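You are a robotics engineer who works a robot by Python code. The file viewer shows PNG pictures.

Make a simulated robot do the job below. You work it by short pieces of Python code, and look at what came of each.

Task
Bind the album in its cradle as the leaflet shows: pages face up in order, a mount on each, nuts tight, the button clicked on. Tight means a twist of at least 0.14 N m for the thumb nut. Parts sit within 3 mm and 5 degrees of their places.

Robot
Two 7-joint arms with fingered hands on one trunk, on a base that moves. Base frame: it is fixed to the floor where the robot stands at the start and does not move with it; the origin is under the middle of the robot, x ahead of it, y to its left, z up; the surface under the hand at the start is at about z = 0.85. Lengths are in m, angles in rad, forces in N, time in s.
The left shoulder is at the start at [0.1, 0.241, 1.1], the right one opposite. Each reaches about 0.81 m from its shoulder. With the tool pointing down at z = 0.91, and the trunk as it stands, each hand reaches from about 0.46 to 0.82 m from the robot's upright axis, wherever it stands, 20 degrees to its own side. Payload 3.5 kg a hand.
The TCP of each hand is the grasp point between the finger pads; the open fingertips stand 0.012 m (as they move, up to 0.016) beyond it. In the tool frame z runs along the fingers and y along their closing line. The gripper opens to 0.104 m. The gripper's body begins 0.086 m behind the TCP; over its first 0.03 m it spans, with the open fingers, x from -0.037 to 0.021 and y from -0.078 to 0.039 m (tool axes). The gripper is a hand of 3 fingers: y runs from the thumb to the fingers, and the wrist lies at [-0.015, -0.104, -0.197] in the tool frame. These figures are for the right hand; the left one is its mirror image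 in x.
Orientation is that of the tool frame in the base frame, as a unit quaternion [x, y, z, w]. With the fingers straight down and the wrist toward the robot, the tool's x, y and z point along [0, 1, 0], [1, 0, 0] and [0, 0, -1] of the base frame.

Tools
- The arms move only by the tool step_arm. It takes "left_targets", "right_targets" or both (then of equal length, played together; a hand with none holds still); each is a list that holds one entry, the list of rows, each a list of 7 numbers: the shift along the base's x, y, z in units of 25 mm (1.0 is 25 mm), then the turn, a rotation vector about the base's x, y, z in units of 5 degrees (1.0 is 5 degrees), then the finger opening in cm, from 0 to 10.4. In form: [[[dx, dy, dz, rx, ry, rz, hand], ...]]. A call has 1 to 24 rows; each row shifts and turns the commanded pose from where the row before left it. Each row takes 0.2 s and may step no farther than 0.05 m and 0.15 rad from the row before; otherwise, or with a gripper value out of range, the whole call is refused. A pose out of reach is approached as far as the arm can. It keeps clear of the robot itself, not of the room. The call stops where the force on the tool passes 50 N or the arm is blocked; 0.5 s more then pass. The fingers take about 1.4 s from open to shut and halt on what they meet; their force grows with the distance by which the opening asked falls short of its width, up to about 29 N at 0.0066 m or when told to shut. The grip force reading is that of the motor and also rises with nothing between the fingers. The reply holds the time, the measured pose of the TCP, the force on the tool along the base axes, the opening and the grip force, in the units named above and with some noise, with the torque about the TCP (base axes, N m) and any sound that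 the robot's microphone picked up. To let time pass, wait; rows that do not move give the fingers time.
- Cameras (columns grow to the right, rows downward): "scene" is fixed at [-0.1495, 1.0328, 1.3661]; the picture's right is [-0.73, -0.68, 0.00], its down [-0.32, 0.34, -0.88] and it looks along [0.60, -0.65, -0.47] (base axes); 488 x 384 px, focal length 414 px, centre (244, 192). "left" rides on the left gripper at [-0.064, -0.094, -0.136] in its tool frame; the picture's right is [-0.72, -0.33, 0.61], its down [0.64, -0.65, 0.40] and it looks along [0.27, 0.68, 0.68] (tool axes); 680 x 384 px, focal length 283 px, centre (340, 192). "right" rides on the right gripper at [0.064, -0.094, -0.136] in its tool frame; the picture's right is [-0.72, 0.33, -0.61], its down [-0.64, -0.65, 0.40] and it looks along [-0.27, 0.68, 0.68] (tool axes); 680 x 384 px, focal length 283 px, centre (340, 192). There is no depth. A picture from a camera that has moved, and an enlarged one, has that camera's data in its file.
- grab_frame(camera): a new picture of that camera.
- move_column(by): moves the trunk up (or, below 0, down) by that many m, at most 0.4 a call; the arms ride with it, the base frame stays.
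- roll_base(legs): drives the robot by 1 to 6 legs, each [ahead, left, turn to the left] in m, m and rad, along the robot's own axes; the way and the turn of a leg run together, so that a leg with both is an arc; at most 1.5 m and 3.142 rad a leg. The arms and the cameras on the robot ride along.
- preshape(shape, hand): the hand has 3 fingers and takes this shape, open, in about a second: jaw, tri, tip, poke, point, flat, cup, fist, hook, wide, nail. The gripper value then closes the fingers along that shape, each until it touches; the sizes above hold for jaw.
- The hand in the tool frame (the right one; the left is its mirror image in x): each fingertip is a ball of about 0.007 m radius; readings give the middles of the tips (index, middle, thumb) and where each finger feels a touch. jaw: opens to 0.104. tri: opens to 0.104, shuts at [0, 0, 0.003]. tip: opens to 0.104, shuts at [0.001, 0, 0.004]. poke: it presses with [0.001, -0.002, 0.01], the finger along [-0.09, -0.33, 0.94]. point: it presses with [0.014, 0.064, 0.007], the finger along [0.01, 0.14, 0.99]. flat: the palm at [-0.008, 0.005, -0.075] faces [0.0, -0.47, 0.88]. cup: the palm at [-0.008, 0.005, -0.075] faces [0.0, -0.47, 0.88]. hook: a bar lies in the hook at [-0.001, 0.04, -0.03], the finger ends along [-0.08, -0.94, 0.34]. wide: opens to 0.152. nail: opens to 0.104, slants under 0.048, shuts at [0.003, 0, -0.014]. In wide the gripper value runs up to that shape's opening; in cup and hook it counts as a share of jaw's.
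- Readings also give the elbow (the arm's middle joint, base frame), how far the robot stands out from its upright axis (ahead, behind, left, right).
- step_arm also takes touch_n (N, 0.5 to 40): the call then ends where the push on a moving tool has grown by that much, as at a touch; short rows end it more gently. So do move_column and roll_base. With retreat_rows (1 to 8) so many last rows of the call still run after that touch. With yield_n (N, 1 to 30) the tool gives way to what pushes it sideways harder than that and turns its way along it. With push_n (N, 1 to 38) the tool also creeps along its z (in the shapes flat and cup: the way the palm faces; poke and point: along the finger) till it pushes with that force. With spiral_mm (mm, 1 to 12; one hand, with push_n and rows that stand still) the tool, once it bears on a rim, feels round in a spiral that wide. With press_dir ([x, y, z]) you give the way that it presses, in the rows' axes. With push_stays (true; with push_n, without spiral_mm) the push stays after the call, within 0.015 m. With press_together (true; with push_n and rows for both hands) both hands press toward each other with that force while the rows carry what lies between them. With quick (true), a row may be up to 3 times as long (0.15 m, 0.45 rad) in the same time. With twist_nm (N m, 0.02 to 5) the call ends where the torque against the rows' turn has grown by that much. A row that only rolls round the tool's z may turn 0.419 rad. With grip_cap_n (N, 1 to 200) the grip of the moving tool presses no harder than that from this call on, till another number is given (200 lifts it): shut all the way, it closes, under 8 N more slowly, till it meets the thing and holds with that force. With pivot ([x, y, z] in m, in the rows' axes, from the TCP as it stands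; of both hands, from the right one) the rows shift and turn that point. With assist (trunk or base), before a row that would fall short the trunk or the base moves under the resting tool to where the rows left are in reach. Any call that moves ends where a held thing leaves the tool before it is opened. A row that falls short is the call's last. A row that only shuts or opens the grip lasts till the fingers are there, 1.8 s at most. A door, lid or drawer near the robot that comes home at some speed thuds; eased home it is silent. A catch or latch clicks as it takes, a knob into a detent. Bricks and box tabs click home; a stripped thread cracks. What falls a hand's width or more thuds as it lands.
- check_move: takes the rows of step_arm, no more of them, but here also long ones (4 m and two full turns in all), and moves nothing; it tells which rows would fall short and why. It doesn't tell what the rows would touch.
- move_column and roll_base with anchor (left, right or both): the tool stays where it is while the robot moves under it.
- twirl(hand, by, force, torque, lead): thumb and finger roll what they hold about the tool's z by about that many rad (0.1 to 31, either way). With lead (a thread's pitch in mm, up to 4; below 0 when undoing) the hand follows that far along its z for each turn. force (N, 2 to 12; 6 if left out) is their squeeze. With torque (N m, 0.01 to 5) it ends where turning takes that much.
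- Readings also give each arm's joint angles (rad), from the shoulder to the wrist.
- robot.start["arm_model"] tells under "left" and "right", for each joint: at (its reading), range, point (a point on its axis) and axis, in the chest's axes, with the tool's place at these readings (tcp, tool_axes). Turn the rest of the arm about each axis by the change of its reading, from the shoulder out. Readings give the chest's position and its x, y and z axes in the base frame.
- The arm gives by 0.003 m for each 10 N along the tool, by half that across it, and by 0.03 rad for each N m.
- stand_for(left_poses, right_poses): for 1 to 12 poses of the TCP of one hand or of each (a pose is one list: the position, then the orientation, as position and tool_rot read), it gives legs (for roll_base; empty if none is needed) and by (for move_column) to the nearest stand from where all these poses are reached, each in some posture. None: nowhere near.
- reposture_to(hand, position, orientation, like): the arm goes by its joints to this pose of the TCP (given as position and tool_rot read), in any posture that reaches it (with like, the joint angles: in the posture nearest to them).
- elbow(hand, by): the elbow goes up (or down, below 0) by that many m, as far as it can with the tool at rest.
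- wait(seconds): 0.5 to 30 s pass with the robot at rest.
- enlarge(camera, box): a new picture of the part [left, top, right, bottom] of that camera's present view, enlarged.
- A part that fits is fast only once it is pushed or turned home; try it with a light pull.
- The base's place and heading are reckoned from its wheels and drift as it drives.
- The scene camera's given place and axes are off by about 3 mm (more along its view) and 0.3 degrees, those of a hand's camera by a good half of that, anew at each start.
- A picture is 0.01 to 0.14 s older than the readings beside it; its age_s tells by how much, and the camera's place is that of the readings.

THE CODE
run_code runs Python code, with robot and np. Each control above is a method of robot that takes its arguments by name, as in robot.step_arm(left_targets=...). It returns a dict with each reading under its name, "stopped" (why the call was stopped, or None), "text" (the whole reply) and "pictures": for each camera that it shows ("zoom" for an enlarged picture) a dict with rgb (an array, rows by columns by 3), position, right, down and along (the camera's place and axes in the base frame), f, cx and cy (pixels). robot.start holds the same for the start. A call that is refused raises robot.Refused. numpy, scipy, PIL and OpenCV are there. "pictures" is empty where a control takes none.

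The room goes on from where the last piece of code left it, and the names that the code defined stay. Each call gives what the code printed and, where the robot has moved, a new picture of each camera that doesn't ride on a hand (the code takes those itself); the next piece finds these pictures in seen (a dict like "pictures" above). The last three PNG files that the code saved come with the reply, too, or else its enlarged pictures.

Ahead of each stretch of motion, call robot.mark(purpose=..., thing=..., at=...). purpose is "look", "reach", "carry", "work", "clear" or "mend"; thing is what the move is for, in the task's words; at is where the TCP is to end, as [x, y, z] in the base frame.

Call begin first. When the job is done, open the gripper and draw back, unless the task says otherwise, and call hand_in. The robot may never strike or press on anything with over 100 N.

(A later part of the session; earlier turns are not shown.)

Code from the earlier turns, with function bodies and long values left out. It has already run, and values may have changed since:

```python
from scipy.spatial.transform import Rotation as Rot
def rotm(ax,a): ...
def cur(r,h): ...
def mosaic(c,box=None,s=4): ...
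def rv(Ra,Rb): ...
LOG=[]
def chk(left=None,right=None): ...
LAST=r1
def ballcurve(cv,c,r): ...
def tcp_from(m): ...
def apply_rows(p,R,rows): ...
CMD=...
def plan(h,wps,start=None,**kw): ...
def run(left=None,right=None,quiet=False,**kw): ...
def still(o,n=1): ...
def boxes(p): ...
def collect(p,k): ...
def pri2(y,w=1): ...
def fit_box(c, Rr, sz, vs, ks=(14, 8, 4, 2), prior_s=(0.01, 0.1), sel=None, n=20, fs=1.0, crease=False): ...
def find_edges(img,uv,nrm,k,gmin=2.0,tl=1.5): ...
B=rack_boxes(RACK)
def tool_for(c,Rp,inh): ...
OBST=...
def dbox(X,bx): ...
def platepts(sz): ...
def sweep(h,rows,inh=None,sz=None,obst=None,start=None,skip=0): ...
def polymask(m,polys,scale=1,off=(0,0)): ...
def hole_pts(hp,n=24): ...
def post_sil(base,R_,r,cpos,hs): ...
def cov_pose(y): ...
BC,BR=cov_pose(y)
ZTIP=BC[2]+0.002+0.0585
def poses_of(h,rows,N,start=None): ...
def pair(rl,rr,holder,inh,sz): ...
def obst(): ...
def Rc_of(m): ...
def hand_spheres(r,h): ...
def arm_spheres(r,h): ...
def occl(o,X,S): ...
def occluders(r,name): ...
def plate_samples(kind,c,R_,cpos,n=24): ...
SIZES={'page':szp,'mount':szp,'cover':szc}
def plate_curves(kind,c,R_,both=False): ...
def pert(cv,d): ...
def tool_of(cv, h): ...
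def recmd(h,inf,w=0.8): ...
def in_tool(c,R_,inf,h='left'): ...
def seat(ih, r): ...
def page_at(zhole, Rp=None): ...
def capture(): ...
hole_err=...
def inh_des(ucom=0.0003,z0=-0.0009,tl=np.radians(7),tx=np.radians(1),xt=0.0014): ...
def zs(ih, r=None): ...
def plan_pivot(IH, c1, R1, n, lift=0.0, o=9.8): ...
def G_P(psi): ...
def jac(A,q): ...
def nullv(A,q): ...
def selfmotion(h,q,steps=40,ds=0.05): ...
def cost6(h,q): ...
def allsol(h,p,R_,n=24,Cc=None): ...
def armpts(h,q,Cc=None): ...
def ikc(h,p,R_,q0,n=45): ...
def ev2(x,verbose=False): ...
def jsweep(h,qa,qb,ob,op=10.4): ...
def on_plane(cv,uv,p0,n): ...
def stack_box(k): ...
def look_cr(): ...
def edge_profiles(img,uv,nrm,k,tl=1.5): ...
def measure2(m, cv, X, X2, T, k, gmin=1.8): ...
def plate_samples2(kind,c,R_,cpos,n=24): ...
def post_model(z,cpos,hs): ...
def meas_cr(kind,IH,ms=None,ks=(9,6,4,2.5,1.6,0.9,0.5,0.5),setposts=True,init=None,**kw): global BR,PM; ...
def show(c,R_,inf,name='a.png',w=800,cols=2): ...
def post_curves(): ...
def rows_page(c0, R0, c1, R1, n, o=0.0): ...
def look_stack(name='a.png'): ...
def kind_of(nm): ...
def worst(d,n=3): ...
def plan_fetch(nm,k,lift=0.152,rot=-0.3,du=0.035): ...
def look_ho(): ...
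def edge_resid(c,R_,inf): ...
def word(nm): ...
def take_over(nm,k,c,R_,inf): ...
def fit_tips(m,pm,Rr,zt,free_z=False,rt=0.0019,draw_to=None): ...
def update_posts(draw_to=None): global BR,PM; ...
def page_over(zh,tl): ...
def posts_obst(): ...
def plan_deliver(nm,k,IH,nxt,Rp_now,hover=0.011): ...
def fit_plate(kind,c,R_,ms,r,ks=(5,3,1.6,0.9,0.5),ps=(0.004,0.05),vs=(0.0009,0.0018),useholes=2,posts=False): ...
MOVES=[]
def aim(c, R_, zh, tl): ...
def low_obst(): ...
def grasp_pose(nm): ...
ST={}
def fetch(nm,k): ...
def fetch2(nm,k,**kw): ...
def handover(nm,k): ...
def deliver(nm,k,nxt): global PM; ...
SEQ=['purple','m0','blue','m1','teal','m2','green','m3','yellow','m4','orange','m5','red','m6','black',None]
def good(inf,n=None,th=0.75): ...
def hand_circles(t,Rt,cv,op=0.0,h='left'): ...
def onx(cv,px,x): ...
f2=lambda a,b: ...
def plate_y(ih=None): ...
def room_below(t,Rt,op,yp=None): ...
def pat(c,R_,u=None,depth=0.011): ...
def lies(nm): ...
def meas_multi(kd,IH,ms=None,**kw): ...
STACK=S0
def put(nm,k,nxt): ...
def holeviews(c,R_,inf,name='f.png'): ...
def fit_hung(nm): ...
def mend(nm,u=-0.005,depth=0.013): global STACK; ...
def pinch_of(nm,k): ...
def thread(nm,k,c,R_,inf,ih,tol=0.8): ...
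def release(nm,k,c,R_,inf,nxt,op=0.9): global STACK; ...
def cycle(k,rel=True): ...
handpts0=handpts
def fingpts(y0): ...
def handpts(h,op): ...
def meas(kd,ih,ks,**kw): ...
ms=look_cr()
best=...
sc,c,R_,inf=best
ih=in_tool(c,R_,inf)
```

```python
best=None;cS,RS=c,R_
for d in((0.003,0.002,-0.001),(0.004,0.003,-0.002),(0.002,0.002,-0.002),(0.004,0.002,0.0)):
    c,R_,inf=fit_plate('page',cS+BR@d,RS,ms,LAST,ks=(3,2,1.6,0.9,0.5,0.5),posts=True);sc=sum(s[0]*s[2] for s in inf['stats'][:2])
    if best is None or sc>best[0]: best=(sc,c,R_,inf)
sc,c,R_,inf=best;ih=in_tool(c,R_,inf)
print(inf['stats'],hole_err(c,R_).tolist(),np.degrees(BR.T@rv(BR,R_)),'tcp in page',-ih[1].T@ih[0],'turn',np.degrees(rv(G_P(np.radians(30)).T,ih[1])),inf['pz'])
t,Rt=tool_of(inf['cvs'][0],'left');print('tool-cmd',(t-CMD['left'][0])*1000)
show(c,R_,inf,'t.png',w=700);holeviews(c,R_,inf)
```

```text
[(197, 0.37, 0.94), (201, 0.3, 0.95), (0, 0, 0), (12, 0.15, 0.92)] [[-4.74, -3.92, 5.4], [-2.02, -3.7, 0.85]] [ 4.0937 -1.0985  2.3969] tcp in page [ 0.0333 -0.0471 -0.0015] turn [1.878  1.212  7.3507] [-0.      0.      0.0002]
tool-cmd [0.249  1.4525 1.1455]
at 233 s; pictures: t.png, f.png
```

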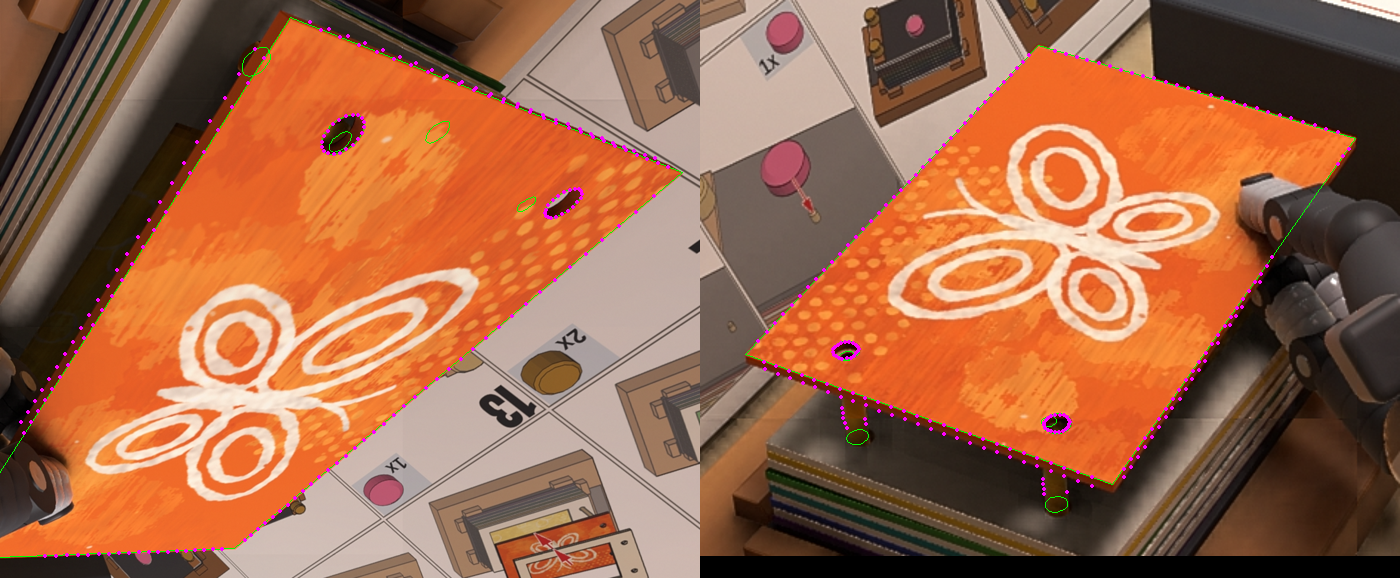

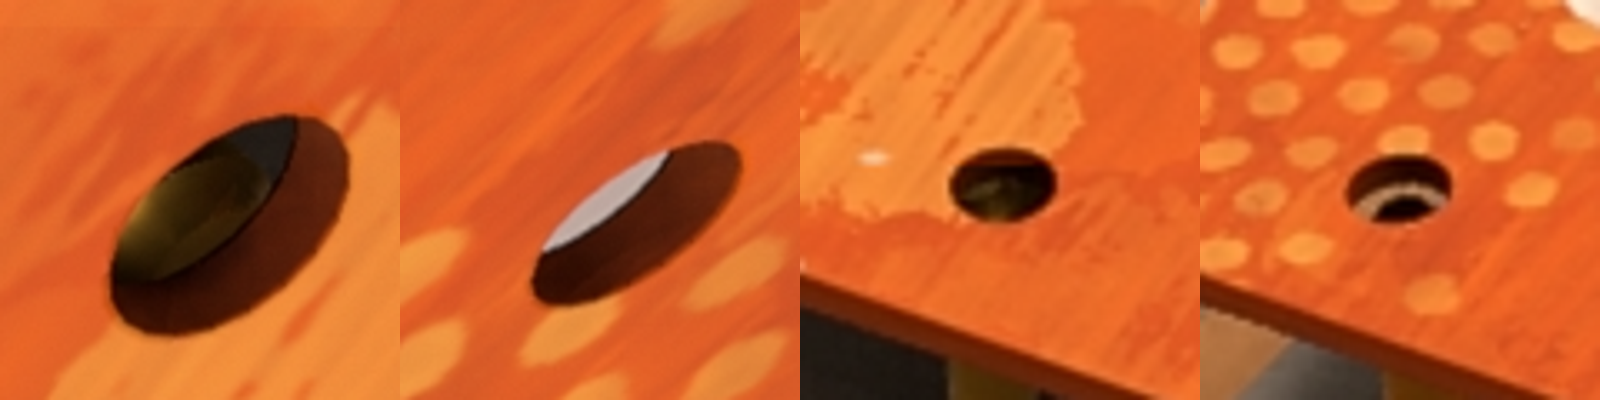

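```python
IHtw=ih
robot.mark(purpose='mend',thing='orange page',at=list(map(float,CMD['left'][0]+[0,0,0.018])))
r=run(left=[[0,0,0.006/0.025,0,0,0,0.0]]*3+still(0.0))
def meas_twist(kd,IH,ms=None,angs=(0,-2,-4,-6,2,-8,4),**kw):
    ms=ms or look_cr();best=None;p_,Rt_=cur(LAST,'left')
    for az in angs:
        Q=Rot.from_rotvec(np.radians([0.08*az,-0.29*az,az])).as_matrix()
        c,R_,inf=fit_plate(kd,p_+Rt_@Q@IH[0],Rt_@Q@IH[1],ms,LAST,ks=(4,2.5,1.6,0.9,0.5,0.5),posts=True,**kw)
        sc=sum(s[0]*s[2] for s in inf['stats'][:2])
        if best is None or sc>best[0]: best=(sc,c,R_,inf)
        if good(inf,th=0.91): best=(sc,c,R_,inf);break
    sc,c,R_,inf=best;ih=in_tool(c,R_,inf);t,Rt=tool_of(inf['cvs'][0],'left')
    print('tcp in page',np.round(-ih[1].T@ih[0]*1000,1),'turn in hand',np.round(np.degrees(rv(IH[1],ih[1])),2),inf['stats'],'\n tool-cmd',np.round((t-CMD['left'][0])*1000,1),'posts moved',np.round(inf['pz']*1000,2),'\n holes',hole_err(c,R_).tolist(),'tilt',np.round(np.degrees(BR.T@rv(BR,R_)),2))
    return c,R_,inf,ih
c,R_,inf,ih=meas_twist('page',IHtw);ST.update(c=c,R=R_,inf=inf,IH=ih);show(c,R_,inf,'t.png',w=700);print(LAST['left_touch'],LAST['left_fingertips'])
```

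```text
err left [ 0.7 -0.4  2.7] [0.41 0.14 0.16]
t=234.2 stopped=None
 left p=[0.269, 0.6236, 0.955] F=[0.5, -0.3, -0.5] M=[-0.04, 0.01, 0.02] op=0.0 gf=24.9 q=[-0.65, 0.72, 1.14, 2.3, -1.42, 1.12, -0.44]
   left_touch=[[-0.0062, 0.0001, 0.0038], [0.0113, 0.0006, 0.0041], [0.0004, -0.0032, 0.0029]]
   left joints allow a turn about the tool's z of=[0.524, -4.712] 
 left joints allow a turn about the tool's z of: [0.524, -4.712]
tcp in page [ 33.2 -47.1  -1.3] turn in hand [ 1.03 -0.49 -1.62] [(185, 0.33, 0.97), (189, 0.25, 0.97), (3, 0.19, 0.67), (45, 0.41, 0.87)] 
 tool-cmd [1.2 1.7 2.1] posts moved [-0.03 -0.06  0.1 ] 
 holes [[-5.52, -4.05, 20.87], [-1.96, -3.79, 16.39]] tilt [ 4.1  -2.91  3.09]
[[-0.0062, 0.0001, 0.0038], [0.0113, 0.0006, 0.0041], [0.0004, -0.0032, 0.0029]] [[-0.0065, 0.004, 0.0044], [0.0098, 0.0058, 0.0038], [0.0002, -0.0075, 0.003]]
at 234 s; pictures: scene, t.png
```

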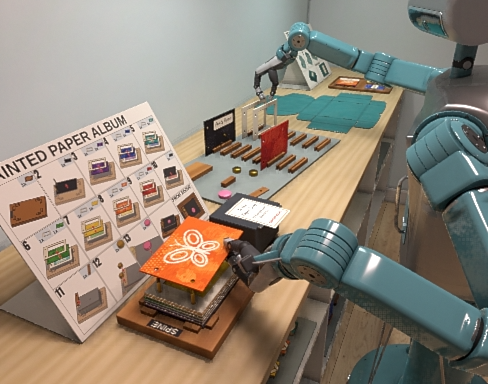

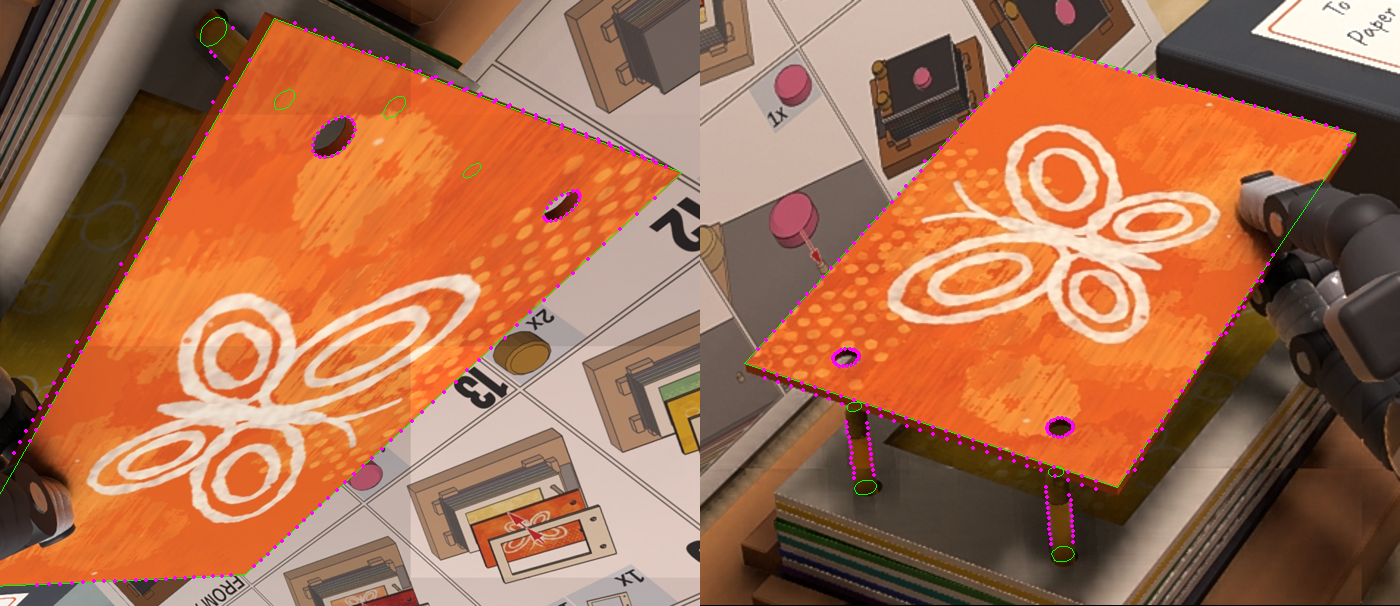

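```python
def meas(kd,ih,ks=None,**kw):
    ms=look_cr();c,R_,inf,ih2=meas_cr(kd,ih,ms=ms,setposts=False,ks=(3,1.6,0.9,0.5,0.5),**kw)
    if not good(inf,th=0.88): c,R_,inf,ih2=meas_twist(kd,ih,ms=ms,angs=(2,-2,4,-4,0,6),**kw)
    ST.update(c=c,R=R_,inf=inf,IH=ih2);show(c,R_,inf,'t.png',w=600);assert good(inf)
    return c,R_,inf,ih2
def line_up(nm,k,tol=0.8,nrows=2):
    kd=kind_of(nm);tl=pinch_of(nm,k)[2];half=SIZES[kd][2]/2;c,R_,inf,ih=ST['c'],ST['R'],ST['inf'],ST['IH']
    def toward(c,R_,z,gain):
        he=hole_err(c,R_).mean(0)/1000;c1,R1=aim(c,R_,z,tl);return c1+BR@[(1-gain)*he[0],(1-gain)*he[1],0],R1
    for it in range(4):
        he=hole_err(c,R_)
        if np.hypot(he[:,0],he[:,1]).max()<(tol+0.4 if it else tol) and he[:,2].max()<10: break
        assert it<3,'not lined up'
        z=ZTIP+half+0.003
        if he[:,2].min()<7: z=ZTIP+he[:,2].mean()/1000
        rows=rows_page(c,R_,*toward(c,R_,z,0.8 if it==0 else 0.85),nrows if it==0 else 1)+still(0.0)
        r=run(left=rows,quiet=True);assert not r['stopped']
        c,R_,inf,ih=meas(kd,ih)
        MOVES.append((nm,'fix',he.mean(0),hole_err(c,R_).mean(0),(z-ZTIP)*1000))
def sink(nm,to=None,g=0.6):
    kd=kind_of(nm);half=SIZES[kd][2]/2;c,R_,inf,ih=ST['c'],ST['R'],ST['inf'],ST['IH']
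    he=hole_err(c,R_);t,Rt=tool_of(inf['cvs'][0],'left');room=room_below(t,Rt,0.0)+0.0005
    spine=(c+R_@[-SIZES[kd][0]/2,0,-half])[2]-(BC[2]+0.002+0.003*STACK)-0.002
    dz=min(room,spine)
    if to is not None: dz=min(dz,he[:,2].max()/1000-to)
    if dz<0.002: return
    d1=min(0.003,max(0.0,he[:,2].min()/1000-half-0.0005)) if he[:,2].min()>0 else min(0.002,dz/2)
    c1=c-BR@[g*he[:,0].mean()/1000,g*he[:,1].mean()/1000,d1];n=int(np.ceil((dz-d1)/0.0042))
    rows=rows_page(c,R_,c1,R_,1)+[[0,0,-(dz-d1)/n/0.025,0,0,0,0.0]]*n
    r=run(left=rows,touch_n=3,quiet=True);print('sink',round(dz*1000,1),'room',round(room*1000,1),r['stopped'],r['left_contact_force'])
    c,R_,inf,ih=meas(kd,ih,useholes=0)
    MOVES.append((nm,'thread',he.mean(0),hole_err(c,R_).mean(0),-dz*1000))
    return he[:,2].max()-hole_err(c,R_)[:,2].max()>dz*1000-2.0
robot.mark(purpose='carry',thing='orange page',at=list(map(float,CMD['left'][0]-[0,0,0.015])))
line_up('orange',11,nrows=3);print(sink('orange',to=-0.004))
for m_ in MOVES[-3:]: print(m_)
```

```text
tcp in page [ 33.3 -47.3  -1.2] turn in hand [-0.03  0.04 -0.45] [(194, 0.26, 0.92), (183, 0.26, 1.0), (0, 0, 0), (19, 0.36, 0.89)] 
 tool-cmd [0.  1.  2.7] posts moved [-0.01 -0.01  0.31] 
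 holes [[-0.51, -2.44, 3.8], [-0.38, -2.44, 4.03]] tilt [-0.2  -8.15  0.13]
tcp in page [ 33.3 -47.3  -1.3] turn in hand [-0.01  0.03 -0.  ] [(195, 0.27, 0.92), (181, 0.25, 0.97), (0, 0, 0), (18, 0.36, 0.89)] 
 tool-cmd [-0.6  1.4  2.5] posts moved [ 0.   -0.01  0.23] 
 holes [[-0.68, -0.81, 3.64], [-0.57, -0.81, 3.87]] tilt [-0.2  -8.15  0.11]
sink 7.9 room 20.5 None [-1.2, -0.7, -0.6]
tcp in page [ 33.3 -47.   -1.5] turn in hand [ 0.06  0.78 -1.41] [(143, 0.43, 0.91), (144, 0.22, 0.99), (1, 0.04, 1.0), (1, 1.58, 0.0)] 
 tool-cmd [-0.6  1.8  2.3] posts moved [-0.05  0.04  0.15] 
 holes [[0.52, 0.51, -7.13], [-0.1, 0.52, -6.42]] tilt [-0.68 -9.47 -0.5 ]
True
('orange', 'fix', array([-3.74, -3.92, 18.63]), array([-0.445, -2.44 ,  3.915]), np.float64(4.4999999999999485))
('orange', 'fix', array([-0.445, -2.44 ,  3.915]), array([-0.625, -0.81 ,  3.755]), np.float64(3.915000000000002))
('orange', 'thread', array([-0.625, -0.81 ,  3.755]), array([ 0.21 ,  0.515, -6.775]), np.float64(-7.87))
at 237 s; pictures: scene, t.png
```

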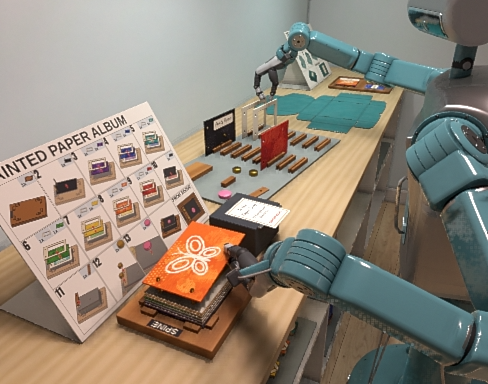

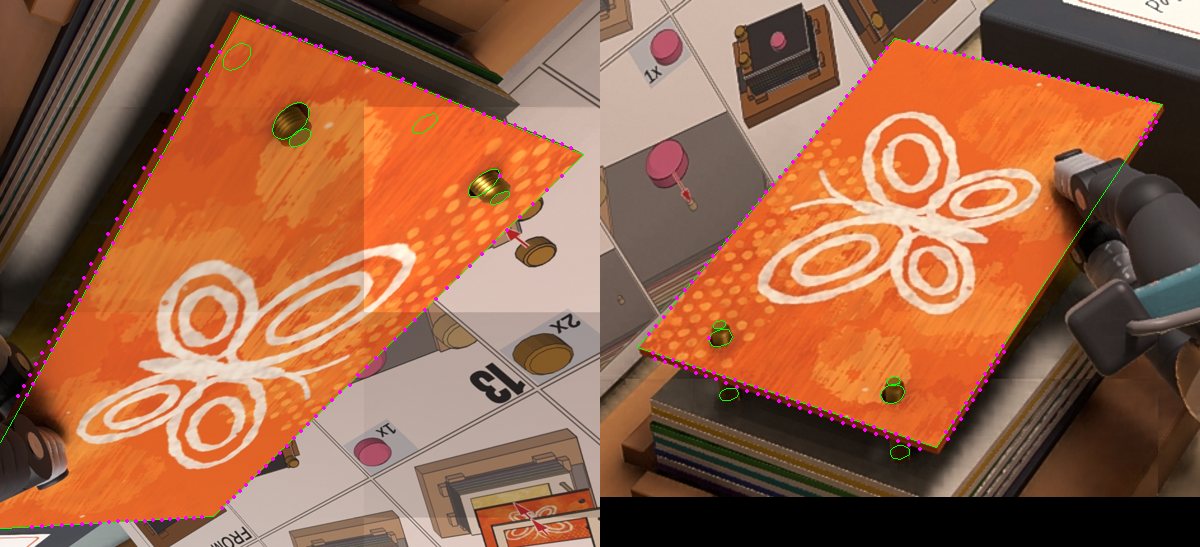

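```python
print(sink('orange',to=-0.013,g=0.4))
print(release('orange',11,ST['c'],ST['R'],ST['inf'],'m5'))
```

```text
sink 6.6 room 12.0 None [1.2, 0.4, 0.1]
tcp in page [ 33.4 -47.1  -1.3] turn in hand [ 0.22  0.19 -0.12] [(135, 0.4, 0.87), (148, 0.23, 0.99), (8, 0.45, 0.88), (21, 0.42, 0.86)] 
 tool-cmd [0.3 0.5 0.7] posts moved [-0.24 -0.16 -0.39] 
 holes [[2.11, 1.17, -15.85], [1.35, 1.17, -15.37]] tilt [-0.49 -9.86 -0.65]
tcp in page [ 33.3 -47.1  -1.4] turn in hand [ 0.14  0.13 -0.08] [(141, 0.45, 0.88), (148, 0.18, 0.99), (15, 0.5, 0.6), (16, 0.29, 1.0)] 
 tool-cmd [-1.1  1.8  2.1] posts moved [ 0.06 -0.06  0.83] 
 holes [[0.55, 0.12, -14.3], [-0.21, 0.13, -13.67]] tilt [-0.62 -9.7  -0.64]
True
up 1.0 spine gap 10.4 every row is in reach
lies at [ 0.5 -1.6 -0.9] [-0.  -0.1 -1.1] [(170, 0.47, 0.99)]
True
at 239 s; pictures: scene, t.png, s.png
```

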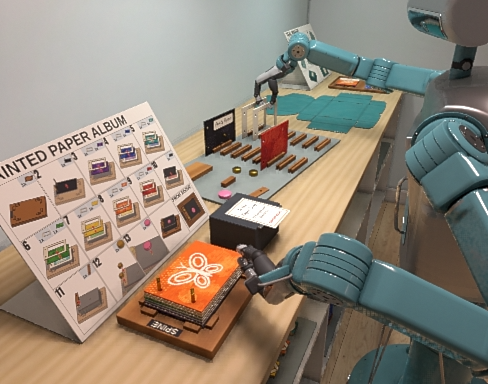

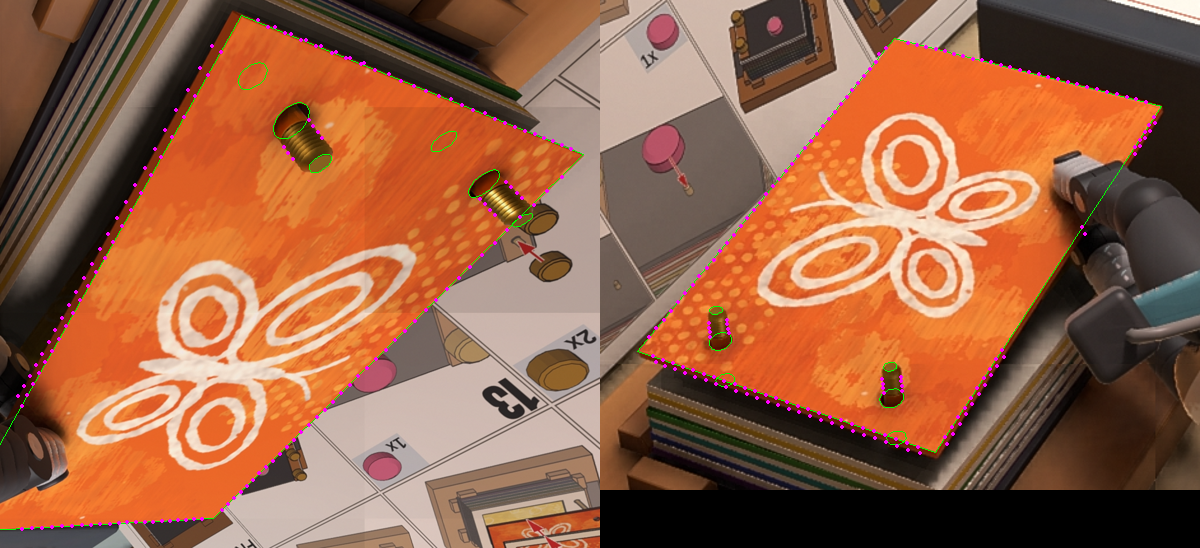

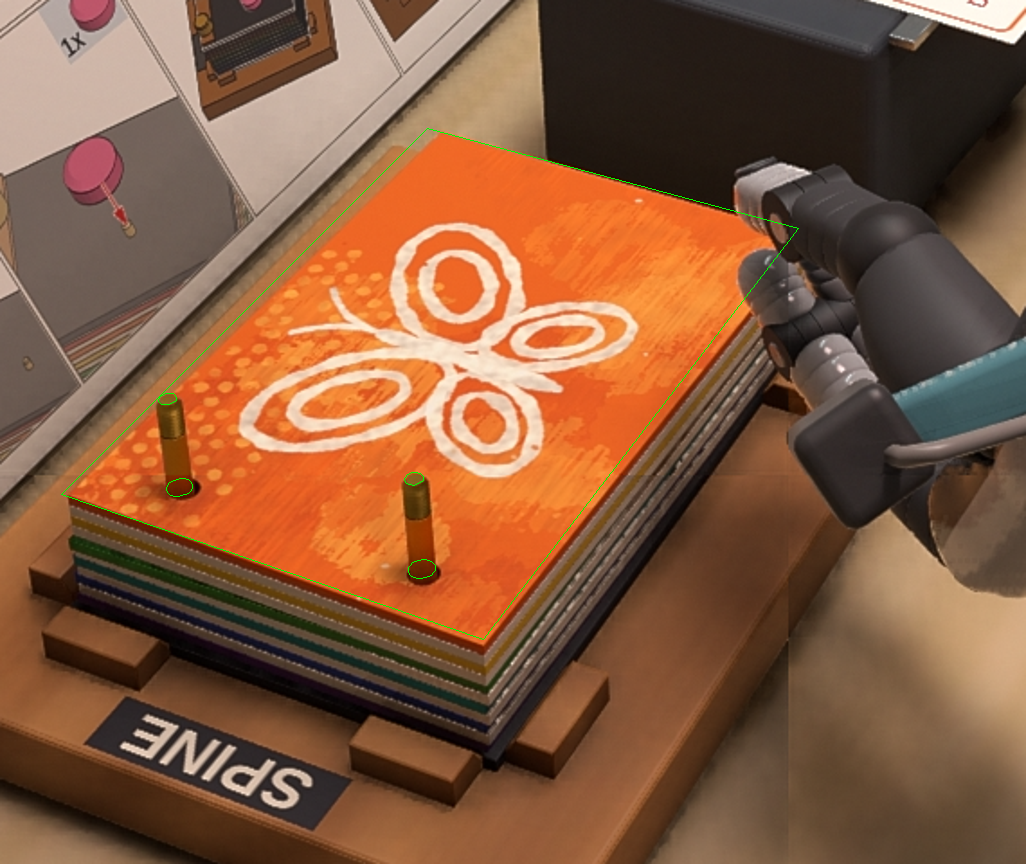

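```python
def cycle(k,to=-0.007,rel=True):
    nm,nxt=SEQ[k-1],SEQ[k];assert STACK==k-1
    rl,rr,inhR,pH=plan_fetch(nm,k);w_=worst(sweep('left',rl,obst={**OBST,**posts_obst()}),2);print('left way',w_);assert w_[0][1][0]>0.008
    fetch(nm,k);handover(nm,k);deliver(nm,k,nxt);line_up(nm,k);ok=sink(nm,to=to)
    for m_ in MOVES[-3:]:
        if m_[0]==nm: print(m_)
    if rel and ok: print('flat:',release(nm,k,ST['c'],ST['R'],ST['inf'],nxt))
cycle(12,to=-0.008)
```

```text
left way [('cradle', (0.038, 0)), ('table', (0.054, 0))]
m5 right touch [[0.0058, -0.0005, 0.0049], None, [-0.0006, -0.0036, 0.0032]] 17.5
(19, 'every row is in reach') [('red', (0.028, 9)), ('m6', (0.041, 3)), ('black', (0.055, 3))] 0.107 0.018
  (cmd reset) left [0.6865 0.6355 5.1371] [-0.0854  0.0011  0.1781]
at hand-over [-1.7  2.4  3.8] [-1.3 -6.   1.5] [(292, 0.32, 0.95), (228, 0.3, 0.96), (179, 0.42, 0.92)] qL [-0.26  1.04  0.79  2.26 -1.17  1.02 -1.53]
round it: tcp error in plate [4.9 2.  0.5] [(74, 1.1, 0.47), (94, 1.28, 0.45), (72, 0.78, 0.56)]
Traceback (most recent call last):
  File "code120", line 8, in <module>
    cycle(12,to=-0.008)
    ~~~~~^^^^^^^^^^^^^^
  File "code120", line 4, in cycle
    fetch(nm,k);handover(nm,k);deliver(nm,k,nxt);line_up(nm,k);ok=sink(nm,to=to)
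                ~~~~~~~~^^^^^^
  File "code78", line 40, in handover
    c,R_,inf,IH=take_over(nm,k,ST['c'],ST['R'],ST['inf']);ST.update(c=c,R=R_,inf=inf,IH=IH);assert good(inf)
                ~~~~~~~~~^^^^^^^^^^^^^^^^^^^^^^^^^^^^^^^^
  File "code73", line 21, in take_over
    print('round it: tcp error in plate',np.round(e*1000,1),inf['stats']);assert good(inf)
                                                                                 ~~~~^^^^^
AssertionError
at 246 s; pictures: scene, h.png
```

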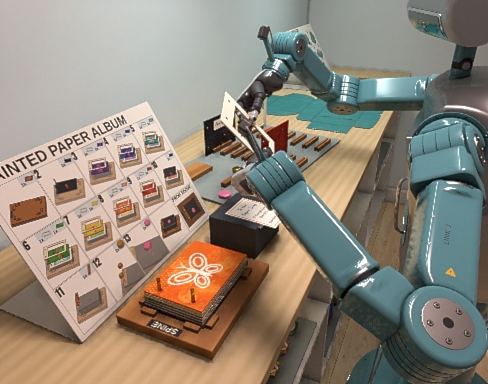

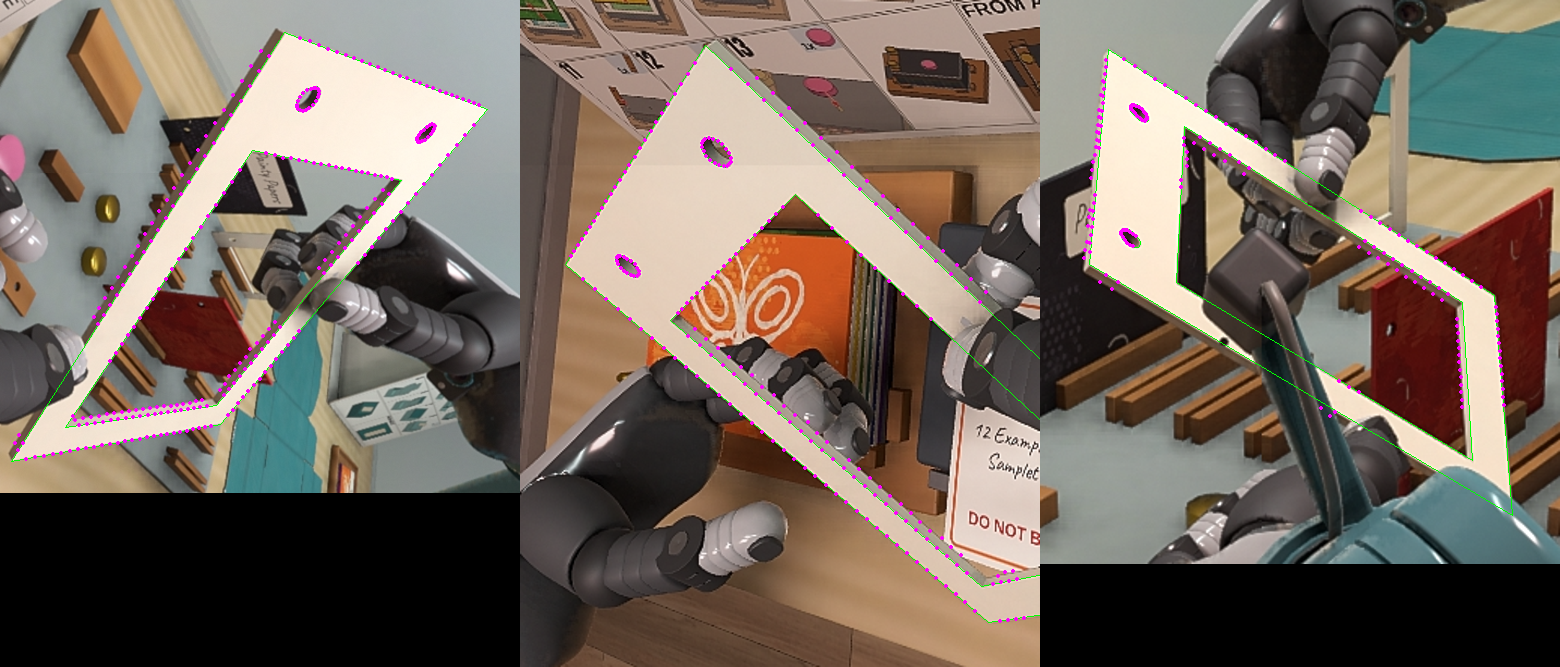

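```python
ms=look_ho();best=None;c0,R0_=ST['c'],ST['R'];g_=c0+R0_@grasp_pose('m5')[2]
for a in((0,0,0),(0,4,0),(0,-4,0),(4,0,0),(-4,0,0),(0,0,3),(0,0,-3),(0,7,0),(-3,5,0),(3,5,0)):
    Q=Rot.from_rotvec(R0_@np.radians(a)).as_matrix()
    c,R_,inf=fit_plate('mount',g_+Q@(c0-g_),Q@R0_,ms,LAST,ks=(9,6,4,2.5,1.6,0.9,0.5));sc=sum(s[0]*s[2] for s in inf['stats'][:3])
    if best is None or sc>best[0]: best=(sc,c,R_,inf)
    if good(inf,th=0.9): break
sc,c,R_,inf=best;ih=in_tool(c,R_,inf);gp,psi,tl=pinch_of('m5',12)
print(inf['stats'],'moved',np.round(R0_.T@(c-c0)*1000,1),np.round(np.degrees(R0_.T@rv(R0_,R_)),1),'tcp error',np.round((-ih[1].T@ih[0]-gp)*1000,1),'turn',np.round(np.degrees(rv(G_P(psi).T,ih[1])),1))
show(c,R_,inf,'h.png',w=520,cols=3);print(LAST.get('left_touch'),LAST.get('right_touch'),LAST['right_finger_force'],LAST['left_contact_force'],LAST['right_contact_force'])
```

```text
[(249, 0.31, 0.94), (230, 0.34, 0.96), (128, 0.36, 0.75)] moved [-4.9  0.8  1.3] [-1.5 12.5 -4.8] tcp error [10.6  2.2  3.4] turn [-6.3  4.9 11.2]
None [[0.0085, -0.0005, 0.003], [-0.0093, 0.001, 0.0039], [-0.0008, -0.0025, 0.0024]] 24.8 [-1.0, -0.2, 0.0] [-0.1, -1.0, -0.3]
at 246 s; pictures: h.png
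```

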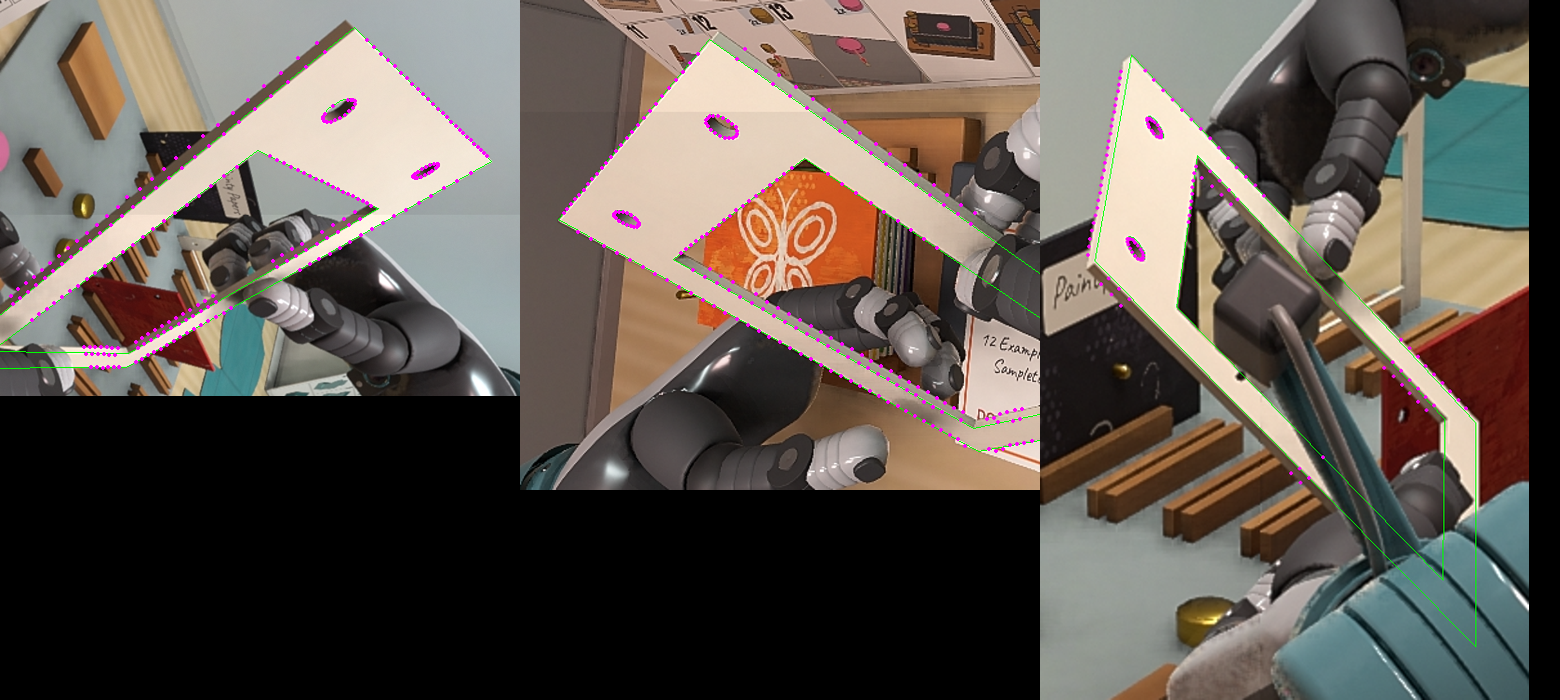

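```python
t,Rt=tool_of(inf['cvs'][0],'left');off=0.5*(t-CMD['left'][0])
RL=R_@G_P(psi);pL=c+R_@gp-off
rl=plan('left',[(pL,RL)],v=0.012)+still(2.2);ck=chk(left=rl);print(ck,len(rl),ikc('left',pL,RL,np.array(LAST['left_joint angles'])))
def fit_ho_multi(nm,c0,R0_):
    ms=look_ho();best=None;g_=c0+R0_@grasp_pose(nm)[2]
    for a in((0,0,0),(0,-4,1.5),(0,4,-1.5),(0,-8,3),(0,8,-3),(0,-12,4.5),(4,0,0),(-4,0,0)):
        Q=Rot.from_rotvec(R0_@np.radians(a)).as_matrix()
        c,R_,inf=fit_plate(kind_of(nm),g_+Q@(c0-g_),Q@R0_,ms,LAST,ks=(6,4,2.5,1.6,0.9,0.5));sc=sum(s[0]*s[2] for s in inf['stats'][:3])
        if best is None or sc>best[0]: best=(sc,c,R_,inf)
        if min(inf['stats'][0][2],inf['stats'][1][2])>0.9: best=(sc,c,R_,inf);break
    return best[1:]
if ck[1].startswith('every'):
    robot.mark(purpose='reach',thing='mount',at=list(map(float,pL)))
    r=run(left=rl,quiet=True);c0,R0_=c,R_
    c,R_,inf=fit_ho_multi('m5',c0,R0_);ih=in_tool(c,R_,inf)
    print(inf['stats'],'moved',np.round(R0_.T@(c-c0)*1000,1),np.round(np.degrees(R0_.T@rv(R0_,R_)),1),'tcp error',np.round((-ih[1].T@ih[0]-gp)*1000,1),'turn',np.round(np.degrees(rv(G_P(psi).T,ih[1])),1))
    show(c,R_,inf,'h.png',w=520,cols=3);print(LAST.get('left_touch'),LAST.get('right_touch'),LAST['right_finger_force'])
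```

```text
(5, 'every row is in reach') 5 (array([-0.1324,  1.0809,  0.7003,  2.3663, -1.3709,  1.0052, -1.3738]), np.float64(5.233417552655933e-16))
[(259, 0.35, 0.95), (233, 0.34, 0.97), (154, 0.26, 0.96)] moved [-0.4 -0.   0.4] [ 0.  -0.3 -0.2] tcp error [ 2.5  0.1 -1.6] turn [ 0.1  0.1 -0.3]
None [[0.0093, -0.0008, 0.0024], [-0.0079, 0.0005, 0.0042], [0.0018, -0.0032, 0.0032]] 24.5
at 247 s; pictures: scene, h.png
```

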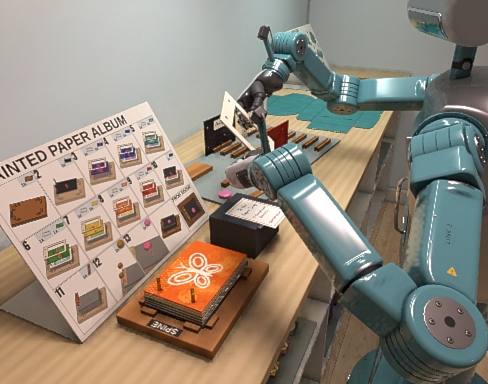

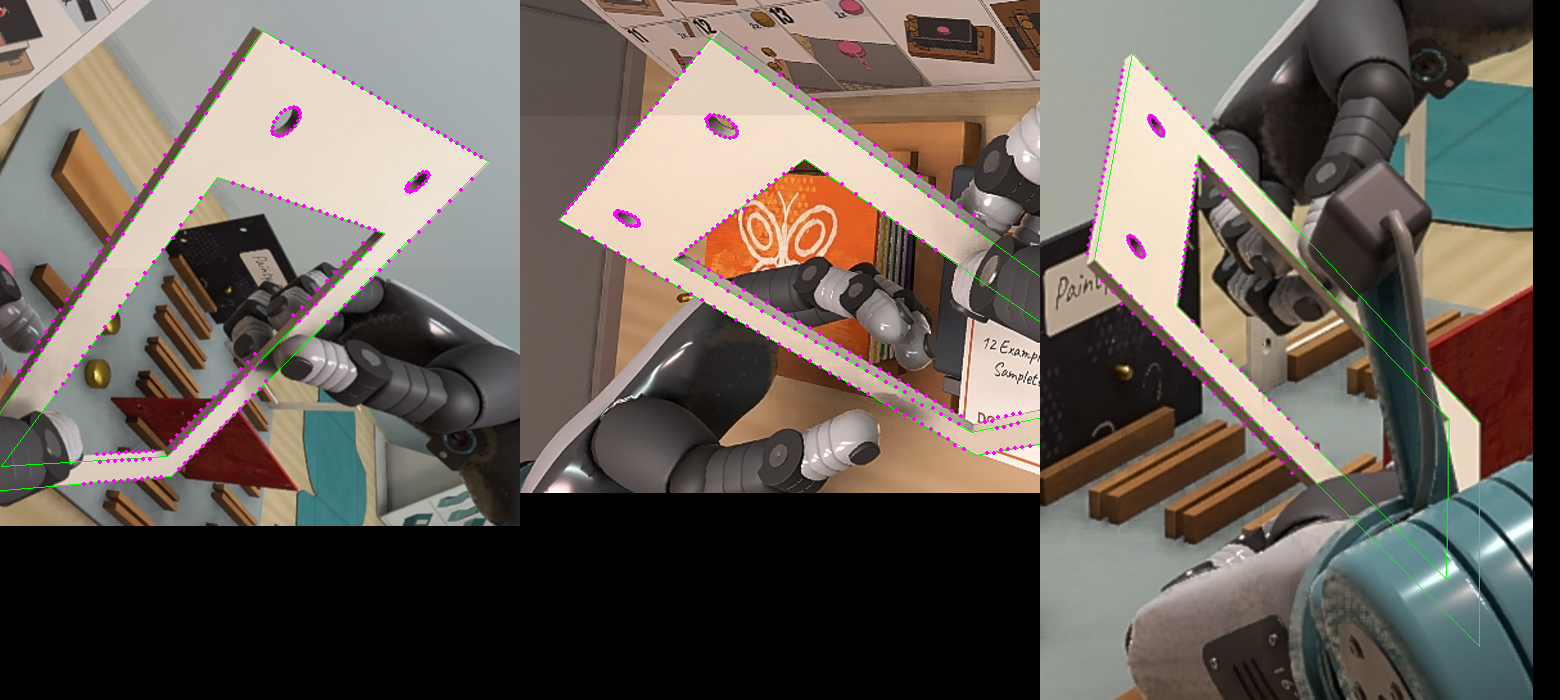

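```python
def swap(nm,k,c,R_):
    kd=kind_of(nm);gp,psi,tl=pinch_of(nm,k)
    r=run(left=still(0.0),quiet=True);print('left touch',r.get('left_touch'),r['left_finger_force'],r['left_mean force'])
    assert not r['stopped'] and len([x for x in (r.get('left_touch') or []) if x])==3
    r=run(right=still(1.6),quiet=True)
    c,R_,inf=fit_plate(kd,c,R_,look_ho(),LAST,ks=(9,6,4,2.5,1.6,0.9,0.5));ih=in_tool(c,R_,inf)
    print('held by left: tcp in plate',np.round(-ih[1].T@ih[0]*1000,1),'turn',np.round(np.degrees(rv(G_P(psi).T,ih[1])),1),inf['stats'],r.get('left_touch'),r['right_opening'])
    ST.update(c=c,R=R_,inf=inf,IH=ih);assert good(inf)
swap('m5',12,c,R_)
deliver('m5',12,'red');line_up('m5',12);ok=sink('m5',to=-0.008)
for m_ in MOVES[-3:]: print(m_)
if ok: print('flat:',release('m5',12,ST['c'],ST['R'],ST['inf'],'red'))
```

```text
left touch [[-0.0056, -0.0001, 0.0041], [0.011, -0.0021, 0.0032], [0.0003, -0.0038, 0.0034]] 25.4 [-0.03, 0.07, 0.22]
held by left: tcp in plate [ 23.3 -51.1  -2.1] turn [ 4.6 -1.2 -5.3] [(283, 0.34, 0.97), (220, 0.3, 1.0), (149, 0.25, 0.89)] [[-0.0064, 0.0004, 0.0041], [0.0124, -0.0021, 0.0032], [-0.0003, -0.0037, 0.0032]] 0.0161
posts vs first place [-0.37 -0.17  0.  ] -0.21 step [ 0.08 -0.02  0.71] 0.3 [0.11 0.09]
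(15, 'every row is in reach') [('post1', (0.011, 14)), ('post-1', (0.011, 14)), ('stack', (0.016, 13))] [('red', (0.017, 13))]
qL [-0.61  0.69  1.16  2.36 -1.56  1.19 -0.36]
tcp in page [ 23.7 -51.2  -2.2] turn in hand [ 0.29 -1.22  2.76] [(290, 0.38, 0.89), (325, 0.29, 0.98), (0, 0, 0), (41, 0.42, 0.9)] 
 tool-cmd [-1.   0.4 -2.3] posts moved [-0.   -0.01  0.64] 
 holes [[-2.01, -2.15, 15.24], [-0.7, -2.11, 13.52]] tilt [ 1.59 -4.82  1.11]
tcp in page [ 23.7 -51.2  -2.3] turn in hand [-0.03 -0.04  0.01] [(284, 0.34, 0.91), (329, 0.28, 0.98), (0, 0, 0), (16, 0.44, 0.62)] 
 tool-cmd [-0.1  0.7 -2. ] posts moved [-0.03  0.01  0.75] 
 holes [[-0.85, 0.01, 5.27], [-0.48, 0.01, 5.16]] tilt [ 0.12 -7.31  0.32]
  (cmd reset) left [-1.2197 -0.9255 -4.0328] [ 0.1892 -0.1555  0.207 ]
sink 13.3 room 16.5 None [-0.7, 0.3, 0.2]
tcp in page [ 23.8 -51.2  -2.3] turn in hand [0.17 0.   1.18] [(242, 0.3, 0.89), (293, 0.16, 0.99), (0, 0, 0), (0, 0, 0)] 
 tool-cmd [-0.3  1.8  1.5] posts moved [ 0. -0.  0.] 
 holes [[-1.06, -1.0, -6.42], [-0.83, -1.0, -7.21]] tilt [ 0.72 -6.56  0.17]
('orange', 'thread', array([ 0.21 ,  0.515, -6.775]), array([  0.17 ,   0.125, -13.985]), np.float64(-6.579999999999999))
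('m5', 'fix', array([-1.355, -2.13 , 14.38 ]), array([-0.665,  0.01 ,  5.215]), np.float64(4.4999999999999485))
('m5', 'thread', array([-0.665,  0.01 ,  5.215]), array([-0.945, -1.   , -6.815]), np.float64(-13.270000000000001))
up 3.0 spine gap 15.2 every row is in reach
lies at [-1.  -2.6  0.2] [ 0.  -0.  -1.1] [(301, 0.18, 1.0)]
flat: True
at 257 s; pictures: scene, t.png, s.png
```

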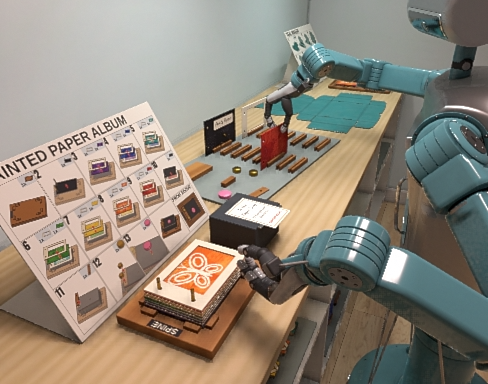

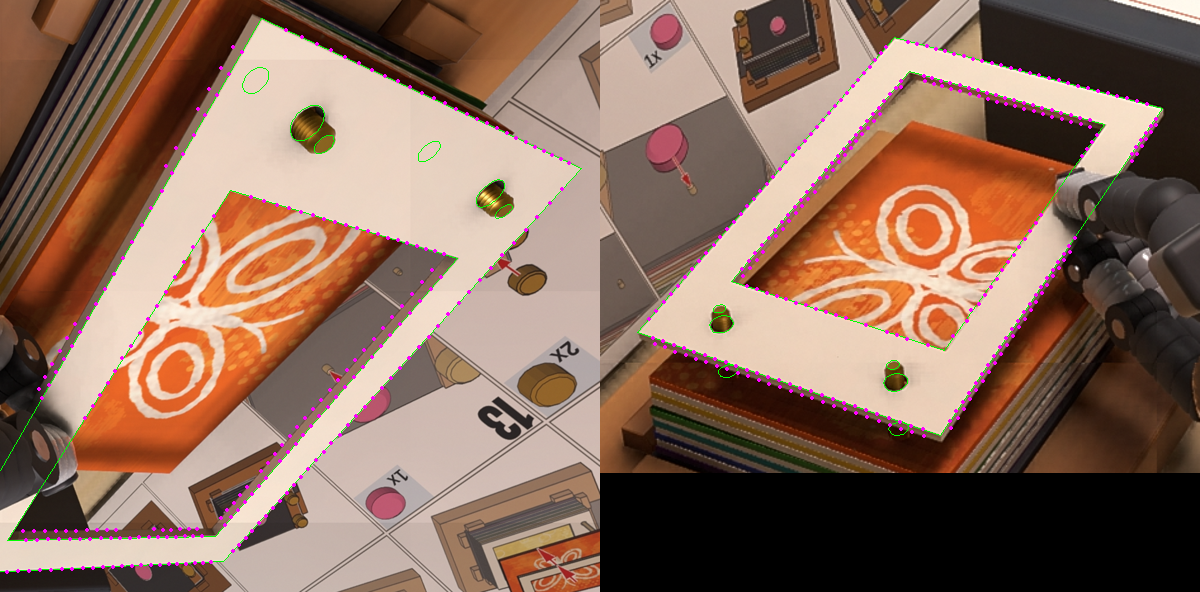

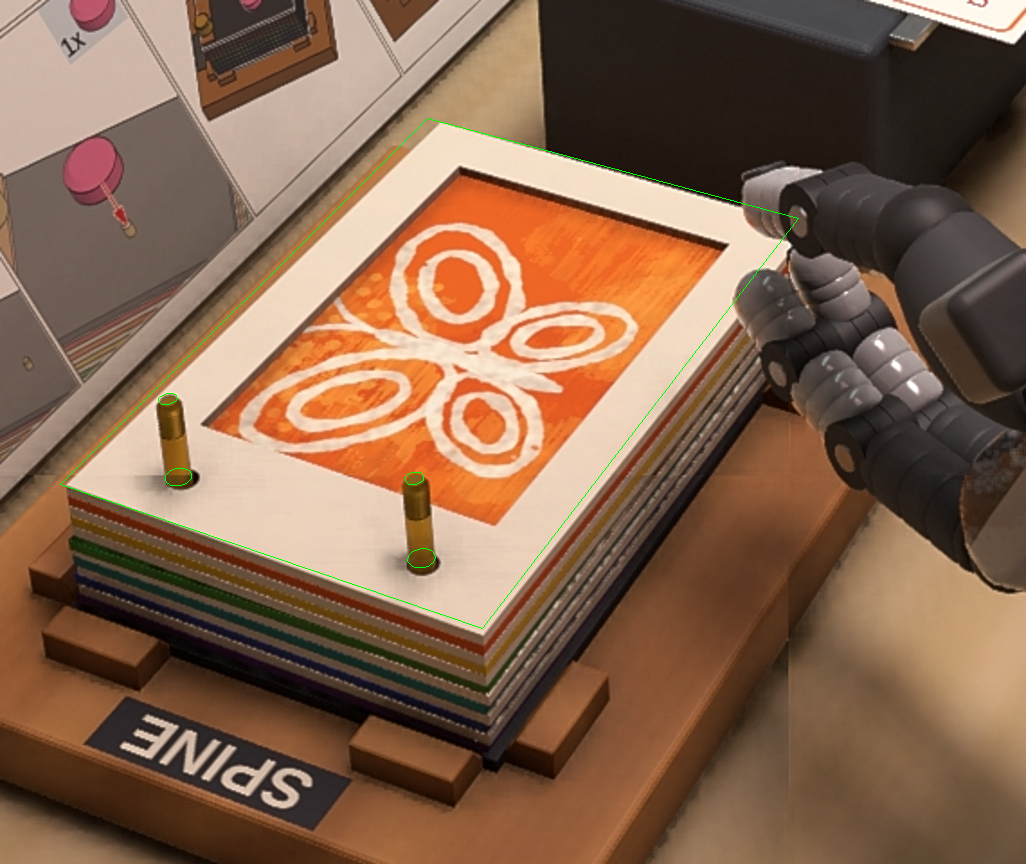

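```python
pg,Rg,g=grasp_pose('red');p_,R_=cur(LAST,'right');print('right vs grasp (page axes)',np.round(B['red'][1].T@(p_-pg)*1000,1),np.degrees(rv(Rg,R_)),'cmd',np.round((CMD['right'][0]-pg)*1000,1))
for L in LOG[-12:]:
    try: print(L['time'],L['right_position'],L['left_position'])
    except Exception as e: print(type(L),str(L)[:100]);break
ms=[mosaic('right',[0,0,340,384],2),mosaic('scene',[200,96,322,192],4)]
c,R_,inf=fit_plate('page',B['red'][0],B['red'][1],ms,LAST,ks=(5,3,1.6,0.9,0.5));show(c,R_,inf,'h.png',w=700)
t,Rt=tool_of(inf['cvs'][0],'right');print(inf['stats'],'tcp in page',np.round(R_.T@(t-c)*1000,1),g)
```

```text
right vs grasp (page axes) [ 1.3 -1.1  3.5] [ 0.0874 -0.0742 -0.0276] cmd [0. 0. 0.]
237.8 [0.7418, -0.0402, 0.994] [0.2664, 0.6244, 0.9365]
239.3 [0.7448, -0.0424, 0.9643] [0.2295, 0.6306, 0.957]
240.6 [0.7449, -0.0424, 0.9646] [0.2299, 0.6307, 0.957]
244.9 [0.4226, 0.3976, 1.0894] [0.3366, 0.4861, 1.0417]
246.0 [0.4231, 0.3973, 1.0894] [0.3466, 0.4518, 1.0417]
247.5 [0.4231, 0.3974, 1.0893] [0.3512, 0.4598, 1.0454]
249.0 [0.4229, 0.3974, 1.0893] [0.3513, 0.4598, 1.0455]
250.4 [0.4231, 0.3973, 1.0894] [0.3511, 0.4598, 1.0454]
253.9 [0.5709, 0.11, 0.9928] [0.2614, 0.6301, 0.9524]
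254.6 [0.5709, 0.1101, 0.9928] [0.2628, 0.6319, 0.9484]
255.9 [0.5708, 0.1101, 0.9929] [0.261, 0.6306, 0.9342]
257.4 [0.5706, 0.1095, 0.9623] [0.2222, 0.6362, 0.9614]
[(154, 0.29, 0.89), (132, 0.66, 0.62)] tcp in page [11.8 49.4  4.5] [0.01  0.049 0.   ]
at 257 s; pictures: h.png
```

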